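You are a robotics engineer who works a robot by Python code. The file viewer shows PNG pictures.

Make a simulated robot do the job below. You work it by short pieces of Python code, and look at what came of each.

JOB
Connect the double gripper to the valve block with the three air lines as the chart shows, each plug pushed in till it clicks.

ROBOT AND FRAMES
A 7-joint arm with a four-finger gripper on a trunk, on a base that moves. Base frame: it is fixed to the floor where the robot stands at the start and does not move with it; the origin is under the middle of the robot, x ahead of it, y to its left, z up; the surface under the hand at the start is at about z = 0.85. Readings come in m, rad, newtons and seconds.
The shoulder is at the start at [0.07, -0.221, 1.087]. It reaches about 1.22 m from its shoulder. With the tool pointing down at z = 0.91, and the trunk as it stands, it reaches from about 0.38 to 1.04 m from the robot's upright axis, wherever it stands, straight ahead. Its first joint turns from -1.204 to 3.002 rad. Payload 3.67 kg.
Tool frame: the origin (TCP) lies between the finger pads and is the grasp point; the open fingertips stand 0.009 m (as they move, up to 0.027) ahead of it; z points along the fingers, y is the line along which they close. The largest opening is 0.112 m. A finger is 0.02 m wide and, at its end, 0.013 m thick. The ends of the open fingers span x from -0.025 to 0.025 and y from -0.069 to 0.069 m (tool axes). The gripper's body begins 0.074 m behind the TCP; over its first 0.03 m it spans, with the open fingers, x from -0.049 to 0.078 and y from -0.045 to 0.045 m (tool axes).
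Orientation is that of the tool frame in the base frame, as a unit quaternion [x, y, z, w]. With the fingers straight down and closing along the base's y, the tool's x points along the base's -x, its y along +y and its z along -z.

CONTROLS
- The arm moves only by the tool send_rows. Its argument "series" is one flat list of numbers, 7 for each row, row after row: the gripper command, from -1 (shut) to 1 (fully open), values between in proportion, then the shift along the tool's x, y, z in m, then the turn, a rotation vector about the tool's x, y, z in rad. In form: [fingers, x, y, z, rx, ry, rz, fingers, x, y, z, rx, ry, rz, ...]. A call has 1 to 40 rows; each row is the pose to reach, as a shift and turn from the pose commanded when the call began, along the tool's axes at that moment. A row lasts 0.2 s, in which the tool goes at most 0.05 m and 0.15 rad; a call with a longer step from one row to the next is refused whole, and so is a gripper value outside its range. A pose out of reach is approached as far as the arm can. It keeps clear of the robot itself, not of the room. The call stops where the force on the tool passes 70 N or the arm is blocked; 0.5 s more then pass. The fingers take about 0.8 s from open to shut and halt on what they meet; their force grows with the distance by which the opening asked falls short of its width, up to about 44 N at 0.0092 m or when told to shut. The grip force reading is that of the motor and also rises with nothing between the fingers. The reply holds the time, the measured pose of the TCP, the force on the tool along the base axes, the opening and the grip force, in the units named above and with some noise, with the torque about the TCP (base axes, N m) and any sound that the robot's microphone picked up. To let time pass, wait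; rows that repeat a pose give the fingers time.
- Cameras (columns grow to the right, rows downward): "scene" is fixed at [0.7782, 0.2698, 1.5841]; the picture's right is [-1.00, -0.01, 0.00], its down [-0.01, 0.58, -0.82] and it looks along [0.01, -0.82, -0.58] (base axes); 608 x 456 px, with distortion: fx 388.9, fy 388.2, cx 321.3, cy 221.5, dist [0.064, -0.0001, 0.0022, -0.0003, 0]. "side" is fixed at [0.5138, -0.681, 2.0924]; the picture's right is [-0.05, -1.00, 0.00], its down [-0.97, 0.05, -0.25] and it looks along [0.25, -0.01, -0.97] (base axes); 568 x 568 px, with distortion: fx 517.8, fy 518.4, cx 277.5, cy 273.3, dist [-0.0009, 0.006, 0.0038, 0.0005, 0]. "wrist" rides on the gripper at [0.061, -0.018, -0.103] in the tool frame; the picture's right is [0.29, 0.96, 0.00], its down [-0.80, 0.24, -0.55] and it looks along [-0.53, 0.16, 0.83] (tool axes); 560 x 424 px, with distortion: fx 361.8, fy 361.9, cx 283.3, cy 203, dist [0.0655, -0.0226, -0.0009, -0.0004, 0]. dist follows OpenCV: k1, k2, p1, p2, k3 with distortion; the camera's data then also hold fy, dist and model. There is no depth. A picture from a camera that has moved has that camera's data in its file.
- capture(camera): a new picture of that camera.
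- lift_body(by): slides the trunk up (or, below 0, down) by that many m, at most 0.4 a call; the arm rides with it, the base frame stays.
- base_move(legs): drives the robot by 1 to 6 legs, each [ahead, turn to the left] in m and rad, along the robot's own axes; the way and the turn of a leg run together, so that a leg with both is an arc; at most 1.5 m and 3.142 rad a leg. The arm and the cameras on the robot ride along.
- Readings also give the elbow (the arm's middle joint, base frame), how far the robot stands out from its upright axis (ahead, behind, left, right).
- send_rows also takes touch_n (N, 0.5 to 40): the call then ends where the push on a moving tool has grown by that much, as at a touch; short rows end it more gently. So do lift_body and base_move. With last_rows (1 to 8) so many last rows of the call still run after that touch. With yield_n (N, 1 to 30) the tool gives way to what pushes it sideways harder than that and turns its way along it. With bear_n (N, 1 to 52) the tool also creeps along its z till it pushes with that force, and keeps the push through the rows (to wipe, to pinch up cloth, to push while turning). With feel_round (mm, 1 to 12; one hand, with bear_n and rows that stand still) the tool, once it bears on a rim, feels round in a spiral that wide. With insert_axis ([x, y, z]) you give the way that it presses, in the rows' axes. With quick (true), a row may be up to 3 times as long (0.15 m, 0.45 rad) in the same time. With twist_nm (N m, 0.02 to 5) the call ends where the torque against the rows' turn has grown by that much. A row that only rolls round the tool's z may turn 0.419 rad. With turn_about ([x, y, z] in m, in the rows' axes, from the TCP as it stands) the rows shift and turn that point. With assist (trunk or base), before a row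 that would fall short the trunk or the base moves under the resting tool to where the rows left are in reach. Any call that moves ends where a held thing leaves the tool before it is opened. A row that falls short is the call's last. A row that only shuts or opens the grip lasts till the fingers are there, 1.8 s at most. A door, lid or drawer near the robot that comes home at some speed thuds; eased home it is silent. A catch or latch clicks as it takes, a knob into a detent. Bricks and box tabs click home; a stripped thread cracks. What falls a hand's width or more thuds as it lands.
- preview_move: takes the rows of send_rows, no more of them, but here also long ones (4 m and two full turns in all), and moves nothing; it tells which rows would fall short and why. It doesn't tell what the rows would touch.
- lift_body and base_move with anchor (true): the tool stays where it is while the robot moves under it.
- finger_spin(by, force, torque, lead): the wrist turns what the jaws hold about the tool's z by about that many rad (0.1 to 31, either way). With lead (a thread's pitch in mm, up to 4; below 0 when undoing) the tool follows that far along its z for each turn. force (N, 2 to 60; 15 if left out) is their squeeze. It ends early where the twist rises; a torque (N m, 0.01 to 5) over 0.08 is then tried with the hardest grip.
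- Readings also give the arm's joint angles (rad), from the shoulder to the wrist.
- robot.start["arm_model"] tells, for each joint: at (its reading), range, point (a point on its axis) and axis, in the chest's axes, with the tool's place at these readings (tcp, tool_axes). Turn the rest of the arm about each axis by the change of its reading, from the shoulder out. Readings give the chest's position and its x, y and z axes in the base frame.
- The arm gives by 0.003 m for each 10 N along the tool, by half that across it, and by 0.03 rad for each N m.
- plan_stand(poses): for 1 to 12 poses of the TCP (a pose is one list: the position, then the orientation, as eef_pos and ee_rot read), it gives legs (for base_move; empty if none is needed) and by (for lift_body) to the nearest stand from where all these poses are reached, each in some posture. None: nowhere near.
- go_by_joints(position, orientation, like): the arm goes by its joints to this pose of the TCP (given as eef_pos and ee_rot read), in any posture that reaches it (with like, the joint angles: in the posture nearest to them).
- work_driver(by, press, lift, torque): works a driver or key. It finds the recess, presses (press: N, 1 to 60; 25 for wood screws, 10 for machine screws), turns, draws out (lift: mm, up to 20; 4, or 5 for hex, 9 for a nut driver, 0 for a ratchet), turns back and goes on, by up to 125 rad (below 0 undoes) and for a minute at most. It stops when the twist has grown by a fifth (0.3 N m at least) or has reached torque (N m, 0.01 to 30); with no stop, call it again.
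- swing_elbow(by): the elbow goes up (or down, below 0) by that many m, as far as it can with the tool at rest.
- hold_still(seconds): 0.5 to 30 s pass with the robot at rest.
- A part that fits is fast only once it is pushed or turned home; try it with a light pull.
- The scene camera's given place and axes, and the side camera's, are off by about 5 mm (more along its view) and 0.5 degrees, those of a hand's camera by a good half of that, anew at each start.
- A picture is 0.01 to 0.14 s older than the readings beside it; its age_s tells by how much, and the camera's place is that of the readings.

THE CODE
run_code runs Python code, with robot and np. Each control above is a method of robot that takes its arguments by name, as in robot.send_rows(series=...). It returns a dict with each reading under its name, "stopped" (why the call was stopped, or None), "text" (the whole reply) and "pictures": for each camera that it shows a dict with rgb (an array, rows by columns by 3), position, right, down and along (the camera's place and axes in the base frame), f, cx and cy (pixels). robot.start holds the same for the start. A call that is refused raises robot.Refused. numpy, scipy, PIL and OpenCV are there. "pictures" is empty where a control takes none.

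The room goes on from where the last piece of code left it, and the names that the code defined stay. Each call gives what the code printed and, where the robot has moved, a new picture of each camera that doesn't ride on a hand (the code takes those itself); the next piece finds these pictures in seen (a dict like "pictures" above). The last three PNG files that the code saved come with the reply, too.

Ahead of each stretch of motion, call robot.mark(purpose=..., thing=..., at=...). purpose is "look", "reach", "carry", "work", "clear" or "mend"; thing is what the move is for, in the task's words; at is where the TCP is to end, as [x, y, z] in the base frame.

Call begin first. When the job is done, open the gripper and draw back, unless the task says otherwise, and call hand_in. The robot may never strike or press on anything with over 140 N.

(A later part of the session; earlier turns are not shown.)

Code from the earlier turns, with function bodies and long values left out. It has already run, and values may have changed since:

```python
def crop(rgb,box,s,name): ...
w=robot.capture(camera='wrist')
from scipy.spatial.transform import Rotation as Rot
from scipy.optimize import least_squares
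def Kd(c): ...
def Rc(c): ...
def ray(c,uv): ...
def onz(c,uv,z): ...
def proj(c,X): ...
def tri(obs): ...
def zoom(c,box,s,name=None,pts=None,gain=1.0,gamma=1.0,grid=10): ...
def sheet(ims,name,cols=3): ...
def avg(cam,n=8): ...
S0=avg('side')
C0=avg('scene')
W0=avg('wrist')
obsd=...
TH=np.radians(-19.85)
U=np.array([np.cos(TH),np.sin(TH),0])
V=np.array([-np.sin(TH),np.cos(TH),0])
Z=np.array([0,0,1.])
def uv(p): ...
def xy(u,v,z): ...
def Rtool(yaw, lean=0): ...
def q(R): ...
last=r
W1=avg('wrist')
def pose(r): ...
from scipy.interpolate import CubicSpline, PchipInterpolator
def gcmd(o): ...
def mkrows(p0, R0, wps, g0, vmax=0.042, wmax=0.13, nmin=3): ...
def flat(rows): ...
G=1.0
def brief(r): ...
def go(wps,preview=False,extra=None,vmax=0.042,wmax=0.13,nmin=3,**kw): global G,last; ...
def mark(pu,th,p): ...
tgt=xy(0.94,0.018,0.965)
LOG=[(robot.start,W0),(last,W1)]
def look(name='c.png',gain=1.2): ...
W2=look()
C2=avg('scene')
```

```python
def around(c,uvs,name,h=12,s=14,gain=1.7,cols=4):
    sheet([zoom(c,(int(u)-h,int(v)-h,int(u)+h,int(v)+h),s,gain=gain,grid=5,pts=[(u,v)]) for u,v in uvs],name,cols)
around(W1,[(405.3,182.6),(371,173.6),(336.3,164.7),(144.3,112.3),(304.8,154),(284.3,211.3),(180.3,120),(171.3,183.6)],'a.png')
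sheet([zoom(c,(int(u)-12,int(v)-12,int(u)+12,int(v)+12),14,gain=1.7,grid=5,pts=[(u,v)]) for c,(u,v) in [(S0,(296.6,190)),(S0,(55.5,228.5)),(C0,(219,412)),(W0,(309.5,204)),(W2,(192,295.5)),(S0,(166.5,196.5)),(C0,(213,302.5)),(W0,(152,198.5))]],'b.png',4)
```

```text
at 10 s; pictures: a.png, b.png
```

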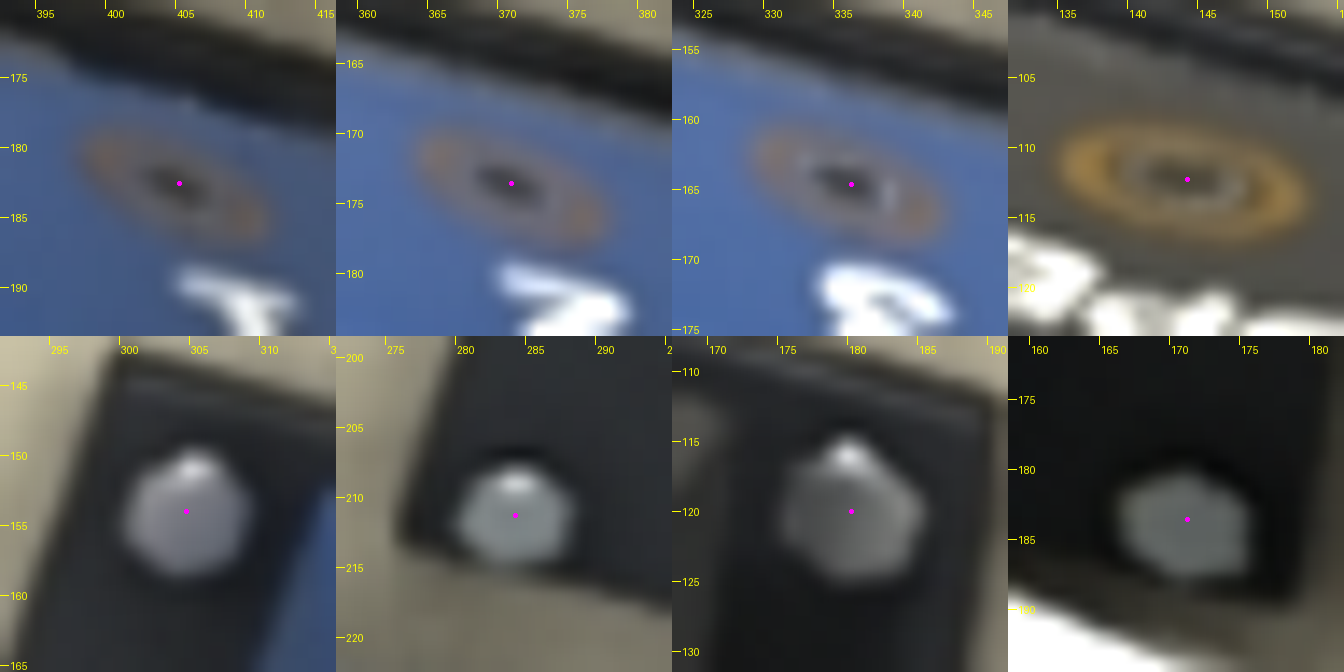

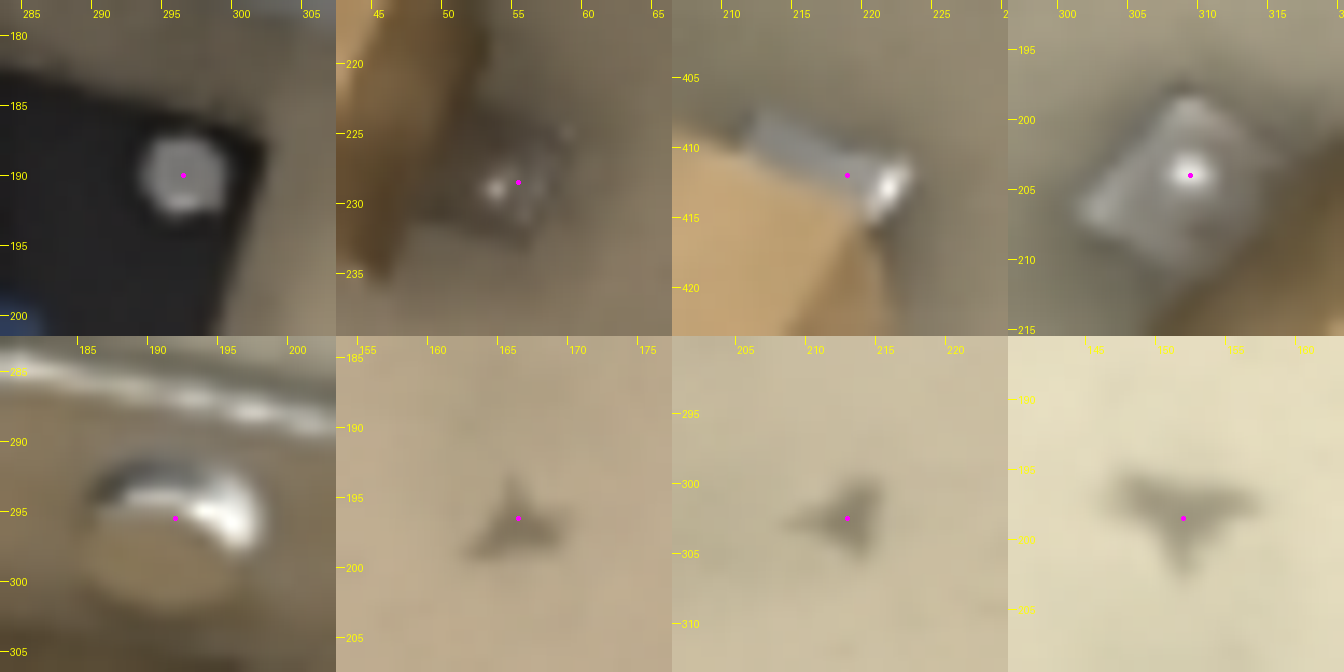

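```python
from scipy import ndimage as ndi
def spots(c,zt=0.85,thr=0.022):
    rgb=np.asarray(c['rgb'],float)+1; g=np.log(rgb.mean(2))
    r_=rgb[...,0]/rgb[...,1]; b_=rgb[...,2]/rgb[...,1]
    ok=(r_>0.98)&(r_<1.22)&(b_>0.72)&(b_<0.91)&(rgb.mean(2)>55)
    ok=ndi.binary_erosion(ok,iterations=6)
    d=ndi.gaussian_filter(g,4)-ndi.gaussian_filter(g,1.3)
    m=(d==ndi.maximum_filter(d,7))&(d>thr)&ok
    out=[]
    for v_,u_ in zip(*np.nonzero(m)):
        pch=np.clip(d[v_-4:v_+5,u_-4:u_+5]-0.4*d[v_,u_],0,None); cy,cx=ndi.center_of_mass(pch)
        px=(u_-4+cx,v_-4+cy); P_=onz(c,px,zt); a=uv(P_)
        if 0.7<a[0]<1.28 and -0.95<a[1]<0.4: out.append((px,P_,d[v_,u_]))
    return out
CAM={'S':S0,'C':C0,0:W0,1:W1,2:W2}
for k,c in CAM.items():
    s=sorted(spots(c),key=lambda a:-a[2])[:22]; print(k,len(s))
    print([(int(uv(a[1])[0]*1000),int(uv(a[1])[1]*1000),int(a[2]*1000)) for a in s])
```

```text
S 22
[(1133, -39, 179), (965, -572, 102), (932, -935, 99), (988, -371, 96), (889, -799, 94), (1122, -873, 87), (817, -273, 86), (752, -651, 85), (965, -651, 80), (1108, 115, 74), (1099, 344, 69), (864, -693, 67), (819, -540, 61), (982, -826, 54), (1122, -862, 53), (1088, -810, 53), (1068, 292, 52), (1091, 324, 51), (1041, -313, 48), (1027, -814, 47), (1125, 205, 44), (1140, -916, 42)]
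C 22
[(1134, -32, 176), (941, 250, 127), (927, 148, 107), (776, 172, 99), (1108, 122, 99), (941, 230, 87), (786, 125, 69), (1238, 286, 67), (1118, 228, 55), (1058, 297, 54), (974, -570, 52), (1065, 300, 51), (1034, -804, 45), (819, -271, 44), (993, -366, 41), (988, -809, 40), (1122, 211, 38), (1153, 210, 37), (1203, 244, 36), (1088, 273, 35), (1209, -5, 34), (1154, 113, 34)]
0 22
[(1018, 354, 248), (1129, -43, 185), (934, 358, 121), (767, 167, 119), (921, 140, 108), (934, 334, 101), (881, 373, 98), (1103, 113, 97), (778, 118, 94), (935, 318, 89), (935, 256, 67), (935, 274, 66), (1240, 31, 60), (872, -81, 52), (1114, 221, 47), (1019, 42, 46), (936, 236, 43), (1057, -39, 40), (1199, -13, 40), (777, 39, 39), (867, -38, 38), (1148, 201, 37)]
1 22
[(982, -372, 144), (959, -577, 143), (955, -452, 101), (1037, -312, 67), (869, -70, 49), (1016, 54, 45), (885, -322, 43), (1073, -539, 41), (1024, -789, 37), (1020, -771, 36), (890, -201, 34), (1037, -400, 34), (897, -331, 31), (1036, -231, 30), (958, -190, 30), (1046, -551, 30), (980, -414, 30), (853, -182, 29), (994, -534, 29), (989, -610, 29), (856, -135, 29), (991, -344, 27)]
2 22
[(923, 142, 144), (1054, 93, 107), (866, -43, 97), (894, 91, 53), (774, 37, 45), (911, 128, 42), (870, -38, 40), (800, -38, 35), (956, 63, 34), (1083, 117, 31), (908, 281, 31), (893, 131, 31), (891, 104, 31), (912, 216, 29), (704, 78, 28), (998, -1, 27), (906, 66, 27), (888, 54, 26), (903, -33, 26), (862, -14, 26), (1007, 29, 26), (932, 287, 26)]
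at 10 s; pictures: none, as the robot has not moved
```

```python
SPOT={'s1':(1133,-39),'s2':(965,-572),'s3':(988,-371),'s4':(817,-273),'s5':(1106,117),'s6':(924,143),'s7':(771,170),'s8':(782,121),'s9':(1039,-313),'s10':(1116,224),'s11':(938,233),'s12':(775,38),'s13':(868,-38)}
OBS=[] # (name,cam,uv,sigma)
for k,c in CAM.items():
    s=spots(c)
    for n,p in SPOT.items():
        cand=[a for a in s if np.linalg.norm(uv(a[1])[:2]*1000-p)<(10 if n not in('s12','s13') else 3.5) and a[2]>0.035]
        if cand: OBS.append((n,k,max(cand,key=lambda a:a[2])[0],0.5))
nm={id(S0):'S',id(C0):'C',id(W0):0}
for n,o in obsd.items():
    for c,p in o: OBS.append((n,nm[id(c)],p,0.4 if n[0] in 'ps' else 0.9))
for n,p in zip(['p1','p2','p3','pO','sV_fr','sV_br','sG_fl','sG_bl'],[(405,182.8),(370.9,173.7),(336.1,164.7),(144,112.4),(304.8,154.2),(284.3,211.3),(180.3,120),(171.1,183.9)]): OBS.append((n,1,p,0.4))
OBS.append(('sV_br','S',(296.6,190),0.4))
OBS+= [('bL_tip',2,(276.7,151),1.5),('bL',2,(293,102),2.5)]
# nominal camera in tool, from the logged readings
def nominal():
    ts=[];Rs=[]
    for rr,c in LOG:
        p,R=pose(rr); ts.append(R.T@(c['position']-p)); Rs.append(R.T@Rc(c))
    return np.mean(ts,0),Rot.from_matrix(Rs).mean().as_matrix(),np.std(ts,0)
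tN,RN,sd=nominal()
def toolpose(c):
    R=Rc(c)@RN.T; return np.array(c['position'])-R@tN,R
def setcam(c,p,R):
    d=dict(c); d['position']=p; d['right'],d['down'],d['along']=R.T; return d
FING=[(0.1118,[(110.3,37.5),(108.7,111.3),(107.6,141.5),(106.2,195.6),(489.5,153),(454,204.5),(438,227),(411,267)]),
      (0.0448,[(244.7,63),(230.7,123.3),(225.5,147.5),None,(376.4,104.4),(352.9,156.2),(342.3,178.8),(324,220.2)])]
rv2=lambda v:Rot.from_rotvec(v).as_matrix()
def pj(c,X_):
    Xc=(np.atleast_2d(X_)-c['position'])@np.array([c['right'],c['down'],c['along']]).T
    x=Xc[:,0]/Xc[:,2];y=Xc[:,1]/Xc[:,2];k1,k2,p1,p2,_=c['dist'];r2=x*x+y*y;f=1+k1*r2+k2*r2*r2
    return np.stack([c['f']*(x*f+2*p1*x*y+p2*(r2+2*x*x))+c['cx'],c['fy']*(y*f+p1*(r2+2*y*y)+2*p2*x*y)+c['cy']],1)
EXTRA=[]
def BA(verbose=True):
    global CAL,PT,CC
    names=sorted({o[0] for o in OBS if sum(1 for p in OBS if p[0]==o[0])>=2})
    wk=[k for k in CAM if not isinstance(k,str)]
    TP={k:toolpose(CAM[k]) for k in wk}; RS={k:Rc(CAM[k]) for k in 'SC'}
    x0=np.concatenate([np.zeros(18),[0.85,0.009,0.026,0.0],np.zeros(6*len(wk))]+[tri([(CAM[o[1]],o[2]) for o in OBS if o[0]==n])[0] for n in names])
    off=22+6*len(wk)
    def cams(x):
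        cs={'S':setcam(S0,S0['position']+x[6:9],rv2(x[9:12])@RS['S']),'C':setcam(C0,C0['position']+x[12:15],rv2(x[15:18])@RS['C'])}
        t=tN+x[:3];R=rv2(x[3:6])@RN; cs['T']=setcam(W0,t,R)
        for i,k in enumerate(wk):
            e=x[22+6*i:28+6*i]; p,Rt=TP[k]; Rt=rv2(e[3:])@Rt; cs[k]=setcam(CAM[k],p+e[:3]+Rt@t,Rt@R)
        return cs
    def res(x):
        cs=cams(x); P_={n:x[off+3*i:off+3*i+3] for i,n in enumerate(names)}
        r=[x[:3]/0.003,x[3:6]/0.005,x[6:9]/0.006,x[9:12]/0.009,x[12:15]/0.006,x[15:18]/0.009,[(x[18]-0.85)/0.005,(x[19]-0.009)/0.0007,(x[20]-0.026)/0.002,x[21]/0.001]]
        for i in range(len(wk)): r+= [x[22+6*i:25+6*i]/0.0006,x[25+6*i:28+6*i]/0.001]
        for n,k,p,s in OBS:
            if n in P_: r.append((pj(cs[k],P_[n])[0]-p)/s)
        for n in names:
            if n in SPOT: r.append([(P_[n][2]-x[18])/0.0002])
        for j,(o,pp) in enumerate(FING):
            for i,p in enumerate(pp):
                if p is not None: r.append((pj(cs['T'],np.array([[0.025,0.005,-0.005,-0.025][i%4],(o/2+x[21])*(-1 if i<4 else 1),x[19+j]]))[0]-p)/1.2)
        for f in EXTRA: r.append(f(P_,x))
        return np.concatenate(r)
    s=least_squares(res,x0,loss='soft_l1',f_scale=2,x_scale=0.001); x=s.x
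    CC=cams(x); CAL=x; PT={n:x[off+3*i:off+3*i+3] for i,n in enumerate(names)}
    cov=np.sqrt(np.diag(np.linalg.inv(s.jac.T@s.jac)))
    print('cost',s.cost,len(s.fun)-len(x));print('wrist',x[:6],cov[:6],'t',tN+x[:3]);print('side',x[6:12],'scene',x[12:18]);print('ztab..',x[18:22],cov[18:22])
    for i,n in enumerate(names):
        if verbose or n[0]=='p': print(n,uv(PT[n]),cov[off+3*i:off+3*i+3],[(k,np.round(pj(CC[k],PT[n])[0]-p,1).tolist()) for m,k,p,_ in OBS if m==n])
def wcal(c):
    p,Rt=toolpose(c); T=CC['T']; return setcam(c,p+Rt@T['position'],Rt@Rc(T))
BA()
```

```text
cost 44.88785039229633 114
wrist [-0.0049  0.0003  0.0129  0.0005 -0.0033  0.0004] [0.0003 0.0003 0.0008 0.0019 0.0023 0.0018] t [ 0.0548 -0.0186 -0.0937]
side [-0.0014  0.0004  0.0014 -0.0039  0.0016  0.0062] scene [-0.0034 -0.0025 -0.0035 -0.0019 -0.0002 -0.0053]
ztab.. [0.8466 0.0086 0.0257 0.0002] [0.0016 0.0007 0.0008 0.0002]
bL [0.9354 0.0253 0.854 ] [0.0012 0.0012 0.0028] [('S', [0.5, 0.1]), ('C', [0.2, -0.1]), (0, [-0.1, -0.3]), (2, [-1.1, 1.7])]
bL_tip [0.936  0.0559 0.8553] [0.001  0.0012 0.0025] [('S', [0.5, 0.3]), ('C', [0.2, 0.0]), (0, [-0.1, -0.2]), (2, [-0.4, 0.6])]
bR [ 0.91   -0.7144  0.8566] [0.0023 0.0031 0.0052] [('S', [0.0, -0.1]), ('C', [0.1, 0.0])]
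gL [ 0.7283 -0.0478  0.8558] [0.0017 0.002  0.0034] [('S', [-0.0, 0.1]), ('C', [-0.1, -0.0])]
gL_tip [ 0.7283 -0.0177  0.8573] [0.0012 0.0013 0.0033] [('S', [0.0, 0.0]), ('C', [-0.4, -0.1]), (0, [0.1, -0.1])]
gR [ 0.7291 -0.79    0.8557] [0.0024 0.0032 0.0055] [('S', [0.0, -0.2]), ('C', [0.3, 0.1])]
p1 [ 1.0968 -0.204   0.9231] [0.0013 0.0012 0.0018] [('S', [-0.0, -0.1]), ('C', [0.2, 0.1]), (1, [-0.0, 0.1])]
p2 [ 1.0972 -0.2614  0.9225] [0.0013 0.0012 0.0019] [('S', [-0.0, 0.1]), ('C', [0.1, 0.1]), (1, [-0.0, 0.2])]
p3 [ 1.0978 -0.3188  0.922 ] [0.0013 0.0012 0.002 ] [('S', [-0.2, 0.1]), ('C', [-0.0, -0.0]), (1, [-0.1, 0.1])]
pB [ 1.0977 -0.7197  0.9235] [0.0018 0.0022 0.0032] [('S', [-0.0, 0.0]), ('C', [-0.0, -0.0])]
pC [ 1.0978 -0.6624  0.9229] [0.0018 0.002  0.003 ] [('S', [0.0, -0.1]), ('C', [0.1, 0.0])]
pO [ 1.098  -0.6047  0.9222] [0.0015 0.0016 0.0028] [('S', [0.1, -0.3]), ('C', [0.1, -0.0]), (1, [0.0, -0.1])]
rL [0.8299 0.1169 0.8541] [0.0014 0.0014 0.0029] [('S', [0.2, 0.1]), ('C', [0.2, 0.0]), (0, [0.1, 0.2])]
rL_tip [0.828  0.1471 0.8561] [0.0014 0.0015 0.0028] [('S', [0.0, 0.1]), ('C', [-0.3, -0.1]), (0, [0.2, -0.2])]
rR [ 0.8574 -0.6243  0.8551] [0.0022 0.0028 0.0049] [('S', [0.0, -0.1]), ('C', [0.1, 0.0])]
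s1 [ 1.1301 -0.041   0.8466] [0.0013 0.0012 0.0016] [('S', [-0.1, -0.1]), ('C', [0.2, -0.2]), (0, [0.0, 0.2])]
s10 [1.1153 0.2207 0.8466] [0.0015 0.0015 0.0016] [('C', [0.1, 0.0]), (0, [-0.0, 0.2])]
s11 [0.9372 0.2274 0.8467] [0.0015 0.0025 0.0016] [('C', [-0.4, 2.1]), (0, [-2.1, -2.5])]
s12 [0.7817 0.0395 0.8467] [0.0011 0.0009 0.0016] [(0, [-0.0, -0.6]), (2, [-0.2, 0.0])]
s13 [ 0.874  -0.0333  0.8466] [0.0009 0.0007 0.0016] [(0, [0.6, 2.8]), (2, [0.3, -0.2])]
s2 [ 0.9653 -0.5767  0.8466] [0.0013 0.0013 0.0016] [('S', [-0.1, -0.0]), ('C', [0.3, 0.6]), (1, [-0.2, 0.1])]
s3 [ 0.9875 -0.3744  0.8466] [0.0012 0.0012 0.0016] [('S', [-0.2, -0.1]), ('C', [0.2, 0.1]), (1, [-0.1, -0.0])]
s4 [ 0.8145 -0.2781  0.8466] [0.0014 0.0015 0.0016] [('S', [0.0, 0.3]), ('C', [-0.3, 0.1])]
s5 [1.1048 0.1141 0.8466] [0.0013 0.0013 0.0016] [('S', [-0.2, -0.2]), ('C', [0.3, -0.2]), (0, [0.1, 0.2])]
s6 [0.9247 0.1405 0.8466] [0.0008 0.0011 0.0016] [('C', [0.1, -0.4]), (0, [-0.0, 0.2]), (2, [0.1, 0.2])]
s7 [0.7727 0.1663 0.8466] [0.0011 0.0013 0.0016] [('C', [-0.0, -0.2]), (0, [0.2, 0.1])]
s8 [0.7834 0.119  0.8466] [0.001  0.0012 0.0016] [('C', [-0.0, -0.3]), (0, [0.2, 0.1])]
s9 [ 1.041  -0.3155  0.8466] [0.0013 0.0013 0.0016] [('S', [-0.1, -0.4]), (1, [-0.1, -0.2])]
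sG_bl [ 1.2452 -0.5661  0.861 ] [0.002  0.0018 0.003 ] [('S', [0.3, 0.4]), ('C', [-0.4, -0.2]), (1, [0.2, 0.0])]
sG_fl [ 1.1222 -0.5662  0.8606] [0.0016 0.0016 0.0029] [('S', [0.1, 0.0]), ('C', [-0.3, -0.1]), (1, [0.1, -0.1])]
sV_bl [ 1.2443 -0.1653  0.8614] [0.0016 0.0015 0.0024] [('S', [-0.0, -0.0]), ('C', [0.0, 0.0])]
sV_br [ 1.2412 -0.3584  0.8666] [0.0037 0.0014 0.006 ] [(1, [-0.0, 0.0]), ('S', [-0.0, 0.0])]
sV_fr [ 1.1215 -0.358   0.8618] [0.0015 0.0012 0.0023] [('S', [0.0, 0.1]), ('C', [-0.3, -0.1]), (1, [0.0, -0.1])]
at 10 s; pictures: none, as the robot has not moved
```

```python
OBS=[o for o in OBS if o[0] not in('s11','s13')]
FING_=FING; FING=[]
BA()
T=CC['T']
for o,pp in FING_:
    for i,p in enumerate(pp):
        if p is None: continue
        o_,r_=ray(T,p); xx=[0.025,0.005,-0.005,-0.025][i%4]
        print(o,i,'by x',o_+r_*(xx-o_[0])/r_[0])
    for i in range(4):
        if pp[i] is None: continue
        a=onz(T,pp[i],0)-T['position'];b=onz(T,pp[i+4],0)-T['position'];k=o/(b[1]-a[1])
        print('   by opening',T['position']+a*k,T['position']+b*k)
p,R=toolpose(W2)
pts=[p+R@np.array([x_,y_,0.026]) for x_ in(0.025,0.005,-0.005,-0.025) for y_ in(-0.0224,0.0224)]
zoom(C2,(230,280,300,340),14,'a.png',gain=1.6,pts=pj(CC['C'],np.array(pts)))
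p,R=toolpose(W0)
pts=[p+R@np.array([x_,y_,0.009]) for x_ in(0.025,0.005,-0.005,-0.025) for y_ in(-0.056,0.056,0.069)]+[p+R@np.array([x_,y_,-0.074]) for x_ in(0.025,-0.025,-0.049) for y_ in(0,0.045)]+[p+R@tN]
zoom(C0,(345,40,465,200),7,'b.png',gain=1.6,pts=pj(CC['C'],np.array(pts)))
```

```text
cost 11.074002824581903 80
wrist [-0.0056  0.0003  0.0045  0.0005 -0.0029  0.0005] [0.0017 0.0018 0.003  0.0032 0.0032 0.0029] t [ 0.0541 -0.0187 -0.1021]
side [-0.0013 -0.0005  0.0075 -0.0032  0.001   0.0064] scene [-0.0042 -0.004   0.0006 -0.0046 -0.0022 -0.0056]
ztab.. [0.856 0.009 0.026 0.   ] [0.0032 0.0007 0.002  0.001 ]
bL [0.9355 0.025  0.8639] [0.0016 0.0015 0.0039] [('S', [0.2, 0.1]), ('C', [0.1, -0.0]), (0, [-0.1, -0.1]), (2, [-0.6, 0.8])]
bL_tip [0.9361 0.0555 0.8653] [0.0015 0.0015 0.0037] [('S', [0.2, 0.2]), ('C', [0.0, 0.0]), (0, [-0.1, -0.0]), (2, [-0.1, 0.2])]
bR [ 0.9103 -0.7133  0.8662] [0.0026 0.0033 0.006 ] [('S', [0.0, -0.1]), ('C', [0.1, 0.0])]
gL [ 0.7292 -0.0483  0.8647] [0.002  0.0021 0.0043] [('S', [0.0, -0.0]), ('C', [0.0, 0.0])]
gL_tip [ 0.7291 -0.018   0.8663] [0.0016 0.0014 0.0042] [('S', [-0.1, 0.0]), ('C', [-0.2, -0.0]), (0, [-0.0, -0.1])]
gR [ 0.73   -0.7887  0.8649] [0.0027 0.0033 0.0062] [('S', [0.1, -0.2]), ('C', [0.4, 0.1])]
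p1 [ 1.0967 -0.2043  0.9323] [0.0017 0.0015 0.0033] [('S', [-0.0, -0.1]), ('C', [0.1, 0.0]), (1, [-0.0, 0.0])]
p2 [ 1.0971 -0.2616  0.9318] [0.0017 0.0015 0.0034] [('S', [-0.0, 0.1]), ('C', [0.0, 0.1]), (1, [-0.0, 0.1])]
p3 [ 1.0977 -0.3188  0.9313] [0.0017 0.0015 0.0035] [('S', [-0.2, 0.1]), ('C', [-0.1, -0.0]), (1, [-0.1, 0.0])]
pB [ 1.0973 -0.7185  0.9334] [0.0023 0.0025 0.0044] [('S', [-0.0, 0.0]), ('C', [-0.0, -0.0])]
pC [ 1.0975 -0.6614  0.9327] [0.0022 0.0023 0.0043] [('S', [0.0, -0.1]), ('C', [0.2, 0.0])]
pO [ 1.0977 -0.604   0.9319] [0.002  0.002  0.0041] [('S', [0.1, -0.3]), ('C', [0.1, -0.0]), (1, [0.1, -0.1])]
rL [0.8303 0.1162 0.8637] [0.0018 0.0016 0.004 ] [('S', [0.1, 0.1]), ('C', [0.2, 0.1]), (0, [-0.0, 0.2])]
rL_tip [0.8284 0.1463 0.8658] [0.0018 0.0016 0.0039] [('S', [-0.1, 0.0]), ('C', [-0.2, -0.1]), (0, [0.0, -0.2])]
rR [ 0.8579 -0.6235  0.8644] [0.0025 0.0029 0.0057] [('S', [0.0, -0.1]), ('C', [0.1, 0.0])]
s1 [ 1.1298 -0.0416  0.856 ] [0.0017 0.0018 0.0032] [('S', [-0.1, -0.0]), ('C', [0.1, -0.0]), (0, [-0.0, 0.1])]
s10 [1.1148 0.2192 0.856 ] [0.0021 0.0019 0.0032] [('C', [-0.0, 0.2]), (0, [-0.2, -0.1])]
s12 [0.7828 0.0398 0.856 ] [0.0015 0.0012 0.0032] [(0, [0.1, -0.1]), (2, [-0.0, -0.0])]
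s2 [ 0.9655 -0.5762  0.856 ] [0.0018 0.0016 0.0032] [('S', [-0.1, 0.0]), ('C', [0.3, 0.6]), (1, [-0.2, 0.1])]
s3 [ 0.9876 -0.3743  0.856 ] [0.0016 0.0015 0.0032] [('S', [-0.2, -0.1]), ('C', [0.2, 0.1]), (1, [-0.1, 0.0])]
s4 [ 0.8151 -0.2781  0.856 ] [0.0016 0.0016 0.0032] [('S', [-0.0, 0.2]), ('C', [-0.2, -0.0])]
s5 [1.1045 0.1131 0.856 ] [0.0018 0.0017 0.0032] [('S', [-0.1, -0.1]), ('C', [0.1, -0.1]), (0, [-0.0, 0.1])]
s6 [0.9249 0.14   0.856 ] [0.0014 0.0013 0.0032] [('C', [-0.1, -0.1]), (0, [0.0, 0.2]), (2, [0.1, -0.0])]
s7 [0.7734 0.1655 0.856 ] [0.0015 0.0014 0.0032] [('C', [0.0, 0.0]), (0, [-0.0, 0.0])]
s8 [0.784  0.1183 0.856 ] [0.0015 0.0013 0.0032] [('C', [0.0, -0.1]), (0, [0.1, 0.1])]
s9 [ 1.041  -0.3155  0.856 ] [0.0016 0.0016 0.0032] [('S', [-0.1, -0.4]), (1, [-0.1, -0.2])]
sG_bl [ 1.2443 -0.5654  0.8712] [0.0024 0.0022 0.0043] [('S', [0.3, 0.4]), ('C', [-0.3, -0.1]), (1, [0.2, 0.1])]
sG_fl [ 1.1218 -0.5656  0.8706] [0.002  0.0019 0.0042] [('S', [0.1, 0.0]), ('C', [-0.2, -0.1]), (1, [0.1, -0.1])]
sV_bl [ 1.2435 -0.1658  0.8714] [0.002  0.002  0.0038] [('S', [-0.0, -0.0]), ('C', [0.0, 0.0])]
sV_br [ 1.2408 -0.3583  0.876 ] [0.0039 0.0018 0.0067] [(1, [-0.0, 0.0]), ('S', [-0.0, 0.0])]
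sV_fr [ 1.1212 -0.358   0.8715] [0.0018 0.0016 0.0037] [('S', [0.0, 0.1]), ('C', [-0.3, -0.1]), (1, [0.0, -0.1])]
0.1118 0 by x [ 0.025  -0.0553 -0.0019]
0.1118 1 by x [ 0.005  -0.0555 -0.0014]
0.1118 2 by x [-0.005  -0.0558 -0.0007]
0.1118 3 by x [-0.025  -0.0557 -0.0007]
0.1118 4 by x [ 0.025   0.0542 -0.0023]
0.1118 5 by x [ 0.005   0.0553 -0.0009]
0.1118 6 by x [-0.005   0.0553 -0.0008]
0.1118 7 by x [-0.025   0.0555 -0.0006]
   by opening [ 0.0245 -0.056  -0.0001] [ 0.0244  0.0558 -0.0001]
   by opening [ 0.0044 -0.0559 -0.0002] [ 0.0046  0.0559 -0.0002]
   by opening [-0.0053 -0.056  -0.0001] [-0.0054  0.0558 -0.0001]
   by opening [-0.0255 -0.0559 -0.0001] [-0.0254  0.0559 -0.0001]
0.0448 0 by x [ 0.025  -0.0224  0.015 ]
0.0448 1 by x [ 0.005  -0.0226  0.0146]
0.0448 2 by x [-0.005  -0.0225  0.0161]
0.0448 4 by x [0.025  0.0216 0.0144]
0.0448 5 by x [0.005  0.0221 0.0159]
0.0448 6 by x [-0.005   0.0221  0.0163]
0.0448 7 by x [-0.025   0.0222  0.0161]
   by opening [ 0.0246 -0.0225  0.0166] [0.0245 0.0223 0.0166]
   by opening [ 0.0044 -0.0226  0.0161] [0.0049 0.0222 0.0161]
   by opening [-0.0053 -0.0225  0.0167] [-0.0052  0.0223  0.0167]
at 10 s; pictures: a.png, b.png
```

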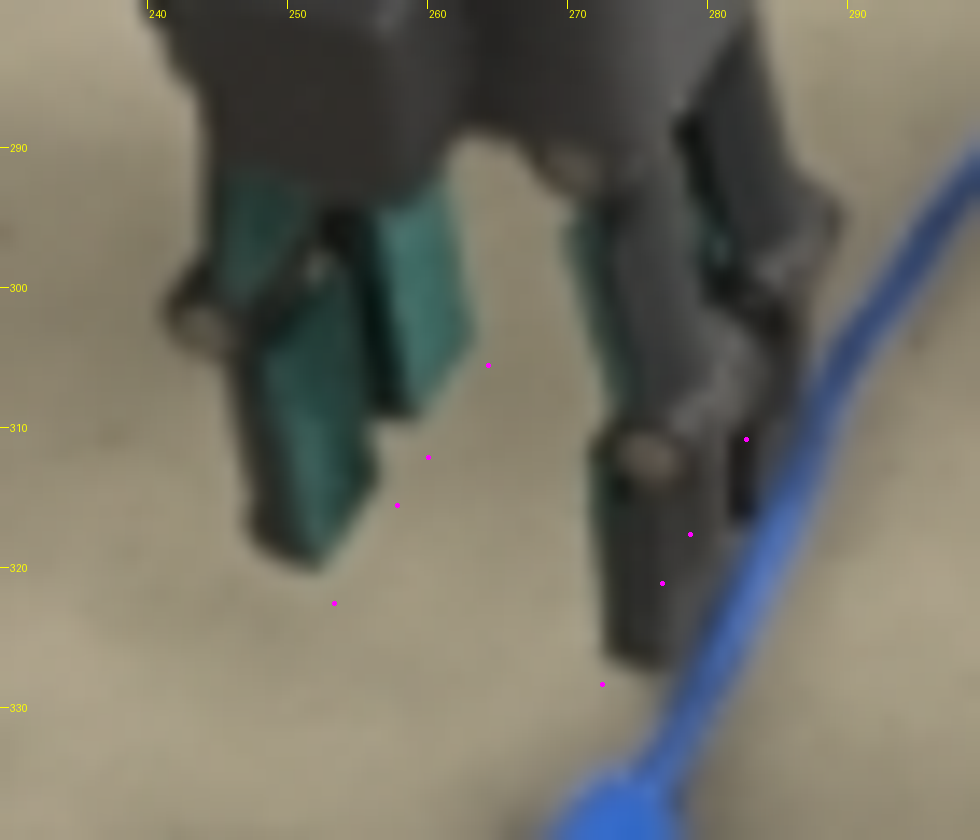

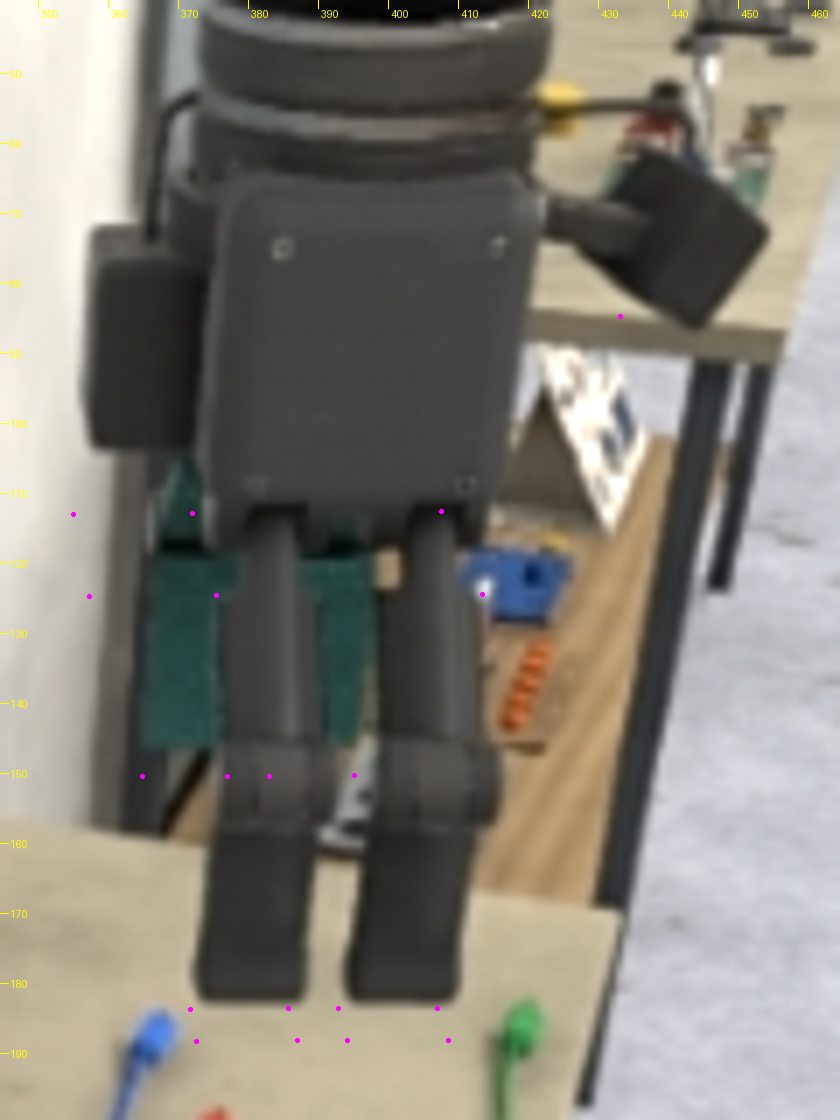

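```python
FING=FING_
BA(False)
ZT=CAL[18]
c=CC[2]
cor=np.array([(276.3,131.7),(292,137.3),(268,123.3),(300.3,133.5),(293.5,79.5),(311.5,85.8),(284.3,72),(319,83.3),(300,71.3),(308.7,74),(296,67),(312.6,73.3)])
def plugpts(x):
    u_,v_,yaw,Rr,L,L2,r2=x; d=np.array([np.cos(TH+yaw),np.sin(TH+yaw),0]); l=np.cross(Z,d); c0=xy(u_,v_,ZT+Rr*0.866)
    out=[]
    for s,r_ in[(0,Rr),(-L,Rr),(-L2,r2)]:
        for a,b in[(-.5,.866),(.5,.866),(-1,0),(1,0)]: out.append(c0+d*s+r_*(a*l+b*Z))
    return np.array(out)
s=least_squares(lambda x:(pj(c,plugpts(x))-cor).ravel(),[0.936,0.04,np.pi/2,0.01,0.03,0.035,0.005])
print(s.x,np.degrees(s.x[2]),np.round(s.fun,1))
zc=ZT+s.x[3]*0.866
for p in [(270.5,148),(282.5,152.3),(277,154.6),(275,133),(287.5,136.5),(303.5,55),(315.5,57)]: print(uv(onz(c,p,zc)))
```

```text
cost 15.904449010534263 110
wrist [-0.0048  0.0004  0.0129  0.0012 -0.0043  0.0012] [0.0003 0.0003 0.0008 0.0019 0.0023 0.0018] t [ 0.0549 -0.0185 -0.0936]
side [-0.0008 -0.0002  0.0007 -0.0037  0.0017  0.0059] scene [-0.004  -0.0052 -0.0048 -0.0024 -0.0015 -0.0055]
ztab.. [0.848  0.0086 0.0256 0.0002] [0.0015 0.0007 0.0008 0.0002]
p1 [ 1.0968 -0.2048  0.9242] [0.0013 0.0012 0.0018] [('S', [-0.0, -0.0]), ('C', [0.1, 0.1]), (1, [-0.0, 0.1])]
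p2 [ 1.0972 -0.2621  0.9237] [0.0013 0.0012 0.0019] [('S', [0.0, 0.2]), ('C', [0.1, 0.1]), (1, [-0.0, 0.2])]
p3 [ 1.0978 -0.3193  0.9232] [0.0013 0.0012 0.002 ] [('S', [-0.2, 0.1]), ('C', [-0.0, -0.0]), (1, [-0.1, 0.1])]
pB [ 1.0976 -0.7196  0.9245] [0.0018 0.0022 0.0031] [('S', [-0.0, 0.0]), ('C', [-0.0, -0.0])]
pC [ 1.0977 -0.6624  0.9239] [0.0018 0.002  0.003 ] [('S', [0.0, -0.1]), ('C', [0.1, 0.0])]
pO [ 1.0979 -0.6048  0.9232] [0.0015 0.0016 0.0027] [('S', [0.1, -0.3]), ('C', [0.1, -0.0]), (1, [0.0, -0.1])]
[0.9357 0.0401 1.54   0.0099 0.0301 0.0342 0.0048] 88.23299229256318 [-0.4  0.1  0.6 -0.3 -0.   0.2 -0.1  0.1 -0.1 -0.2 -0.2 -0.4 -0.1 -0.1 -0.2  0.5  0.4 -0.3  0.2 -0.1 -0.2  0.5  0.1  0.1]
[0.9402 0.0543 0.8566]
[0.9324 0.055  0.8566]
[0.9352 0.0574 0.8566]
[0.9402 0.0443 0.8566]
[0.9324 0.0443 0.8566]
[ 0.9375 -0.0012  0.8566]
[ 0.9311 -0.002   0.8566]
at 10 s; pictures: none, as the robot has not moved
```

```python
def cur():
    c=robot.capture(camera='wrist')['pictures']['wrist']; return toolpose(c)
def go(wps,preview=False,extra=None,vmax=0.042,wmax=0.13,nmin=3,**kw):
    global last,G
    p0,R0=cur(); rows=mkrows(p0,R0,wps,G,vmax,wmax,nmin)
    if extra: rows=np.vstack([rows]+[[g]+list(rows[-1,1:]) for g in extra])
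    if preview:
        print(len(rows),robot.preview_move(series=flat(rows))['text']); return rows
    last=robot.send_rows(series=flat(rows),**kw); G=rows[-1,0]; brief(last)
    p,R=cur(); print('    by cam',uv(p),'err',uv(p-wps[-1][0]),Rot.from_matrix(R@wps[-1][1].T).as_rotvec()); return last
def dirv(yaw): return np.array([np.cos(TH+yaw),np.sin(TH+yaw),0])
yaw=s.x[2]; gp=xy(s.x[0],s.x[1],ZT+0.029)-0.030*dirv(yaw)
mark('reach','blue air line, valve-side plug',gp)
go([(gp,Rtool(TH+yaw),gcmd(0.040))],vmax=0.025)
W3=look()
```

```text
t 11.6 uvz [0.9364 0.0099 0.878 ] yaw 88.34 zaxis [ 0.0068  0.0025 -1.    ] F(uvz) [ 0.4 -0.4 -0.5] T [ 0.02 -0.    0.04] open 0.0416 grip 0.0 stopped None
    joint angles: [2.367, -0.248, 0.586, 1.634, -0.356, -0.757, -0.695]
    joints allow a turn about the tool's z of: [0.175, -2.793]
    by cam [0.9359 0.0097 0.8768] err [ 0.0011 -0.0004 -0.0001] [ 0.0029 -0.0049  0.0005]
cam in tool [ 0.0601 -0.0187 -0.1052] idx 3
at 12 s; pictures: scene, side, c.png
```

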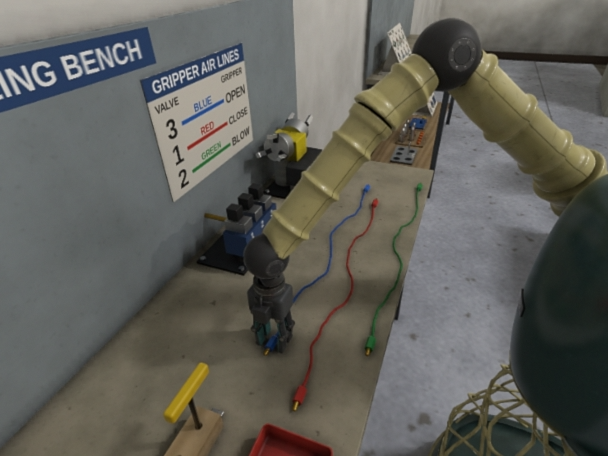

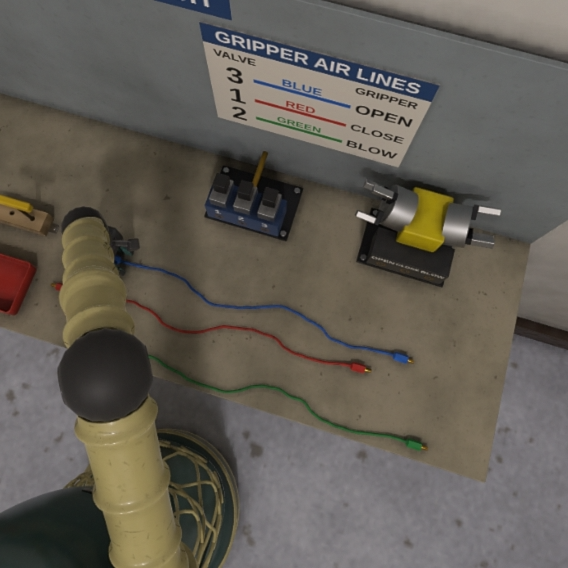

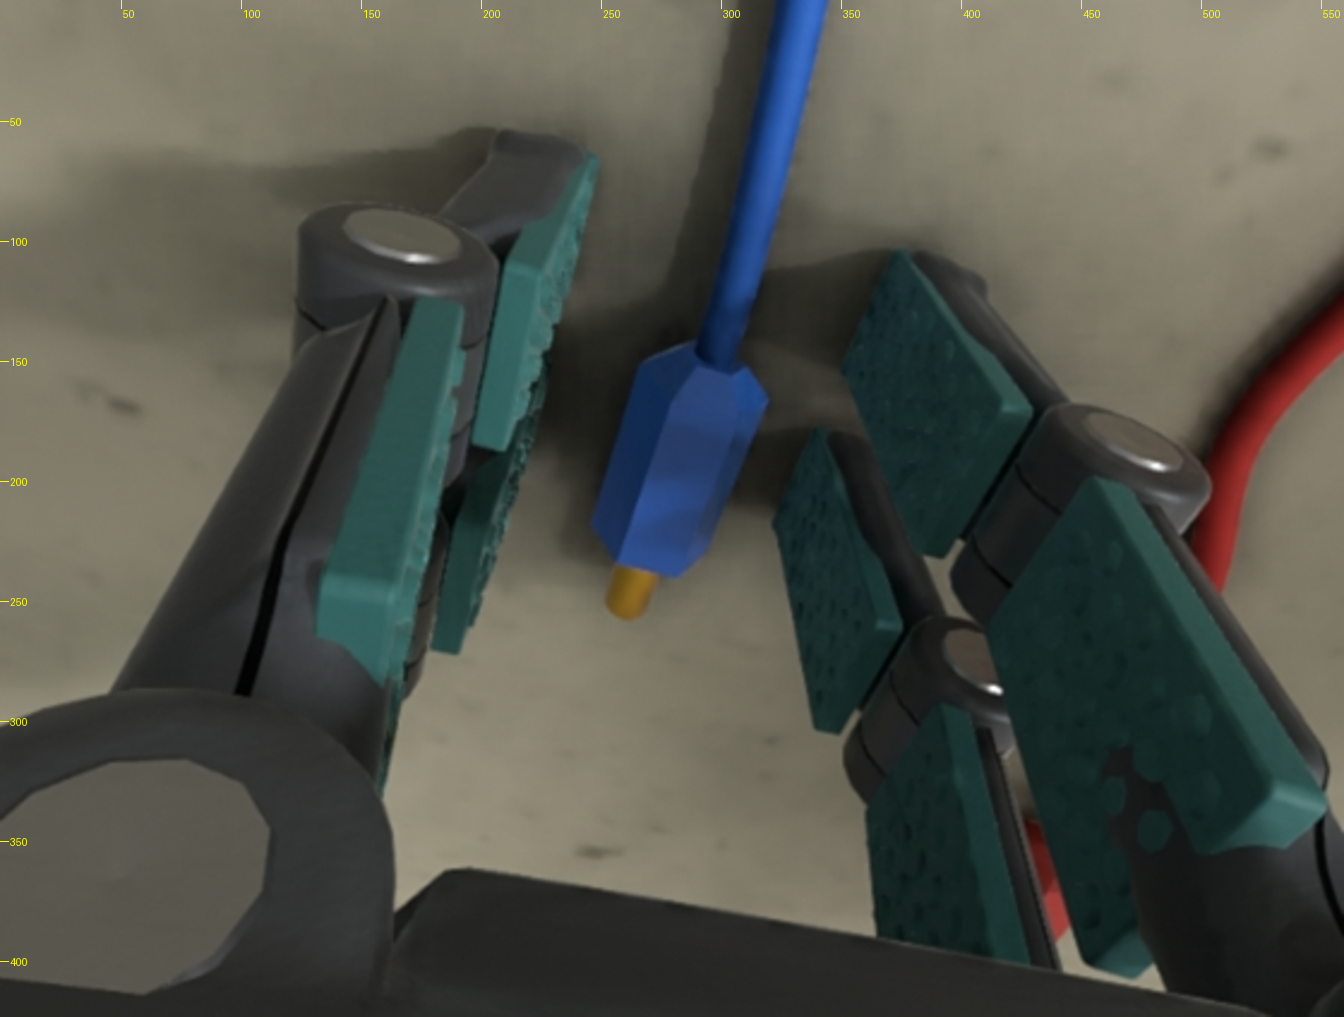

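```python
PLUG0=s.x.copy()
c=wcal(W3)
zoom(W3,(235,130,335,265),9,'a.png',gain=1.5,pts=pj(c,plugpts(PLUG0)))
```

```text
at 12 s; pictures: a.png
```

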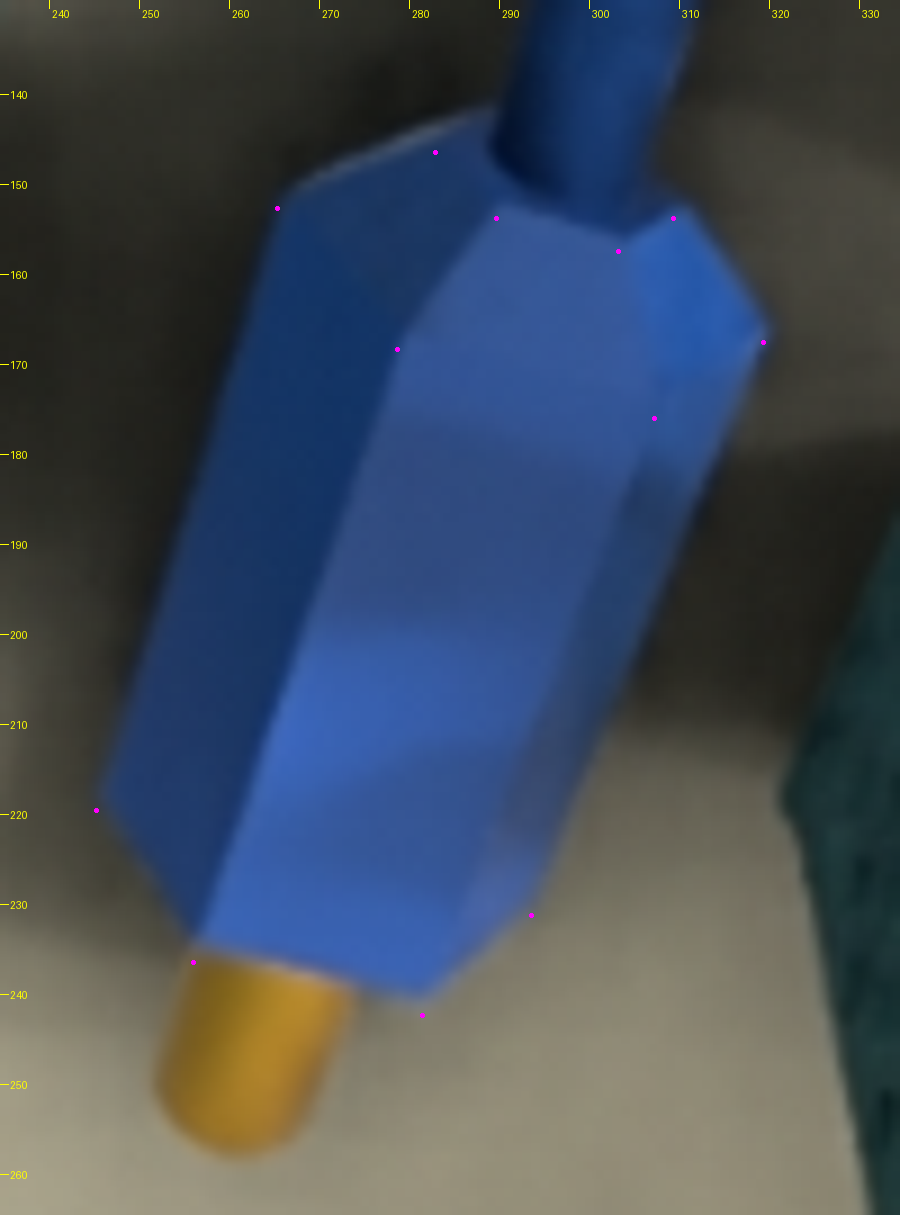

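```python
def grip(g,n=1):
    global last,G
    last=robot.send_rows(series=[g,0,0,0,0,0,0]*n); G=g; brief(last)
grip(-1.0)
W4=look()
pre=PT['p3']-(0.046+0.018)*U+0.0205*Z
p,R=cur()
rows=go([(p+0.045*Z-0.012*V,Rtool(TH+np.radians(84)),-1),(xy(0.985,-0.22,0.96),Rtool(TH+np.radians(22)),-1),(pre,Rtool(TH),-1)],preview=True)
```

```text
t 12.3 uvz [0.9349 0.0127 0.8786] yaw 88.34 zaxis [ 0.0068  0.0025 -1.    ] F(uvz) [-0.5 -0.3  1.3] T [ 0.01  0.04 -0.02] open 0.0195 grip 44.0 stopped None
    mean force: [0.08, 0.37, 0.69]
    joint angles: [2.368, -0.248, 0.586, 1.632, -0.356, -0.759, -0.696]
    joints allow a turn about the tool's z of: [0.175, -2.793]
cam in tool [ 0.0623 -0.0197 -0.1054] idx 4
15 every row is in reach
at 12 s; pictures: scene, side, c.png
```

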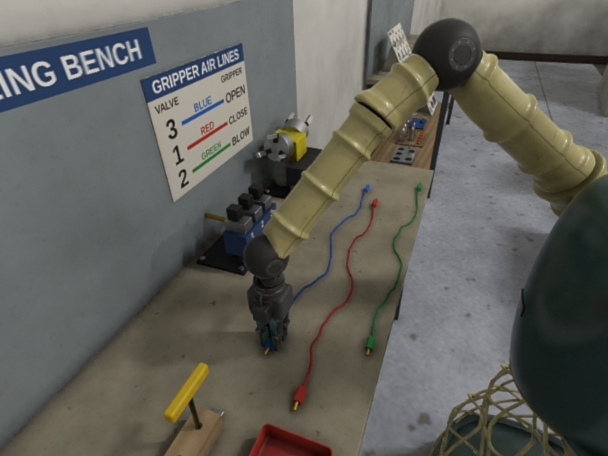

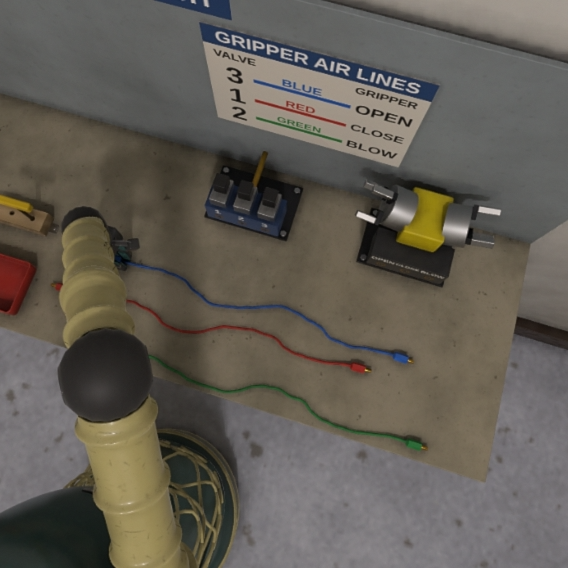

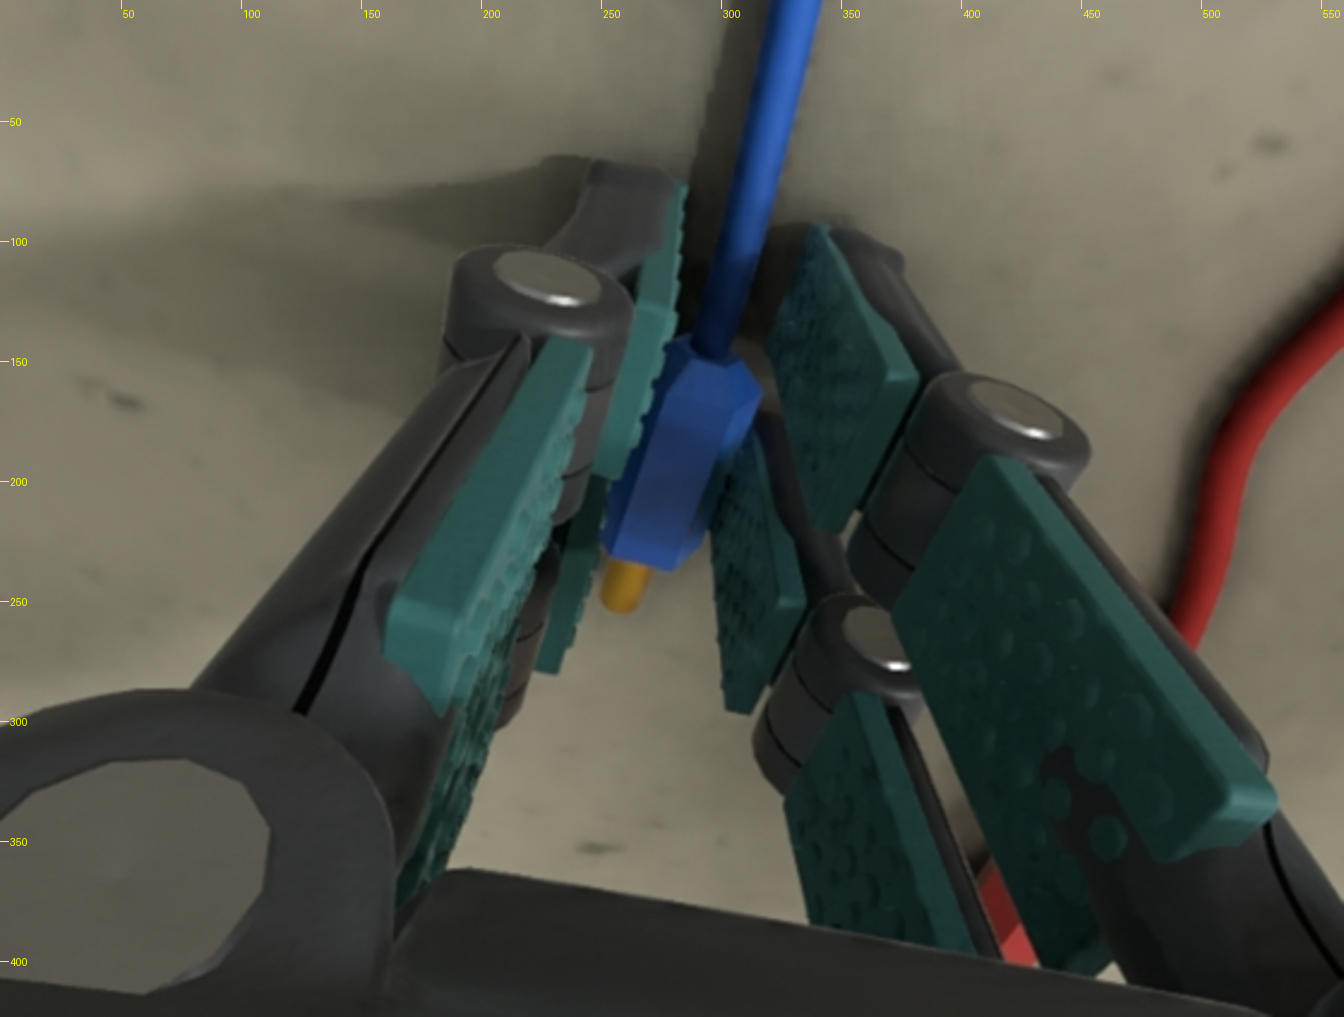

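```python
mark('carry','blue air line plug to valve port 3',pre)
go([(p+0.045*Z-0.012*V,Rtool(TH+np.radians(84)),-1),(xy(0.985,-0.22,0.96),Rtool(TH+np.radians(22)),-1),(pre,Rtool(TH),-1)])
W5=look()
c=wcal(W5)
zoom(W5,(215,130,335,310),7,'a.png',gain=1.5,pts=pj(c,PT['p3']))
zoom(avg('scene'),(220,150,380,300),7,'b.png',gain=1.5)
```

```text
t 15.9 uvz [ 1.0341 -0.3186  0.9443] yaw 0.27 zaxis [-0.0032 -0.0046 -1.    ] F(uvz) [-0.2  0.7 -1. ] T [ 0.02 -0.03  0.01] open 0.0195 grip 44.4 stopped None
    joint angles: [2.478, -0.087, 0.068, 1.67, 0.033, -0.808, 0.075]
    joints allow a turn about the tool's z of: [0.873, -3.84]
    by cam [ 1.0334 -0.3178  0.9439] err [-0.0004  0.0015  0.0002] [-0.002   0.0039  0.0033]
cam in tool [ 0.0605 -0.0183 -0.1061] idx 5
at 16 s; pictures: scene, side, c.png, a.png, b.png
```

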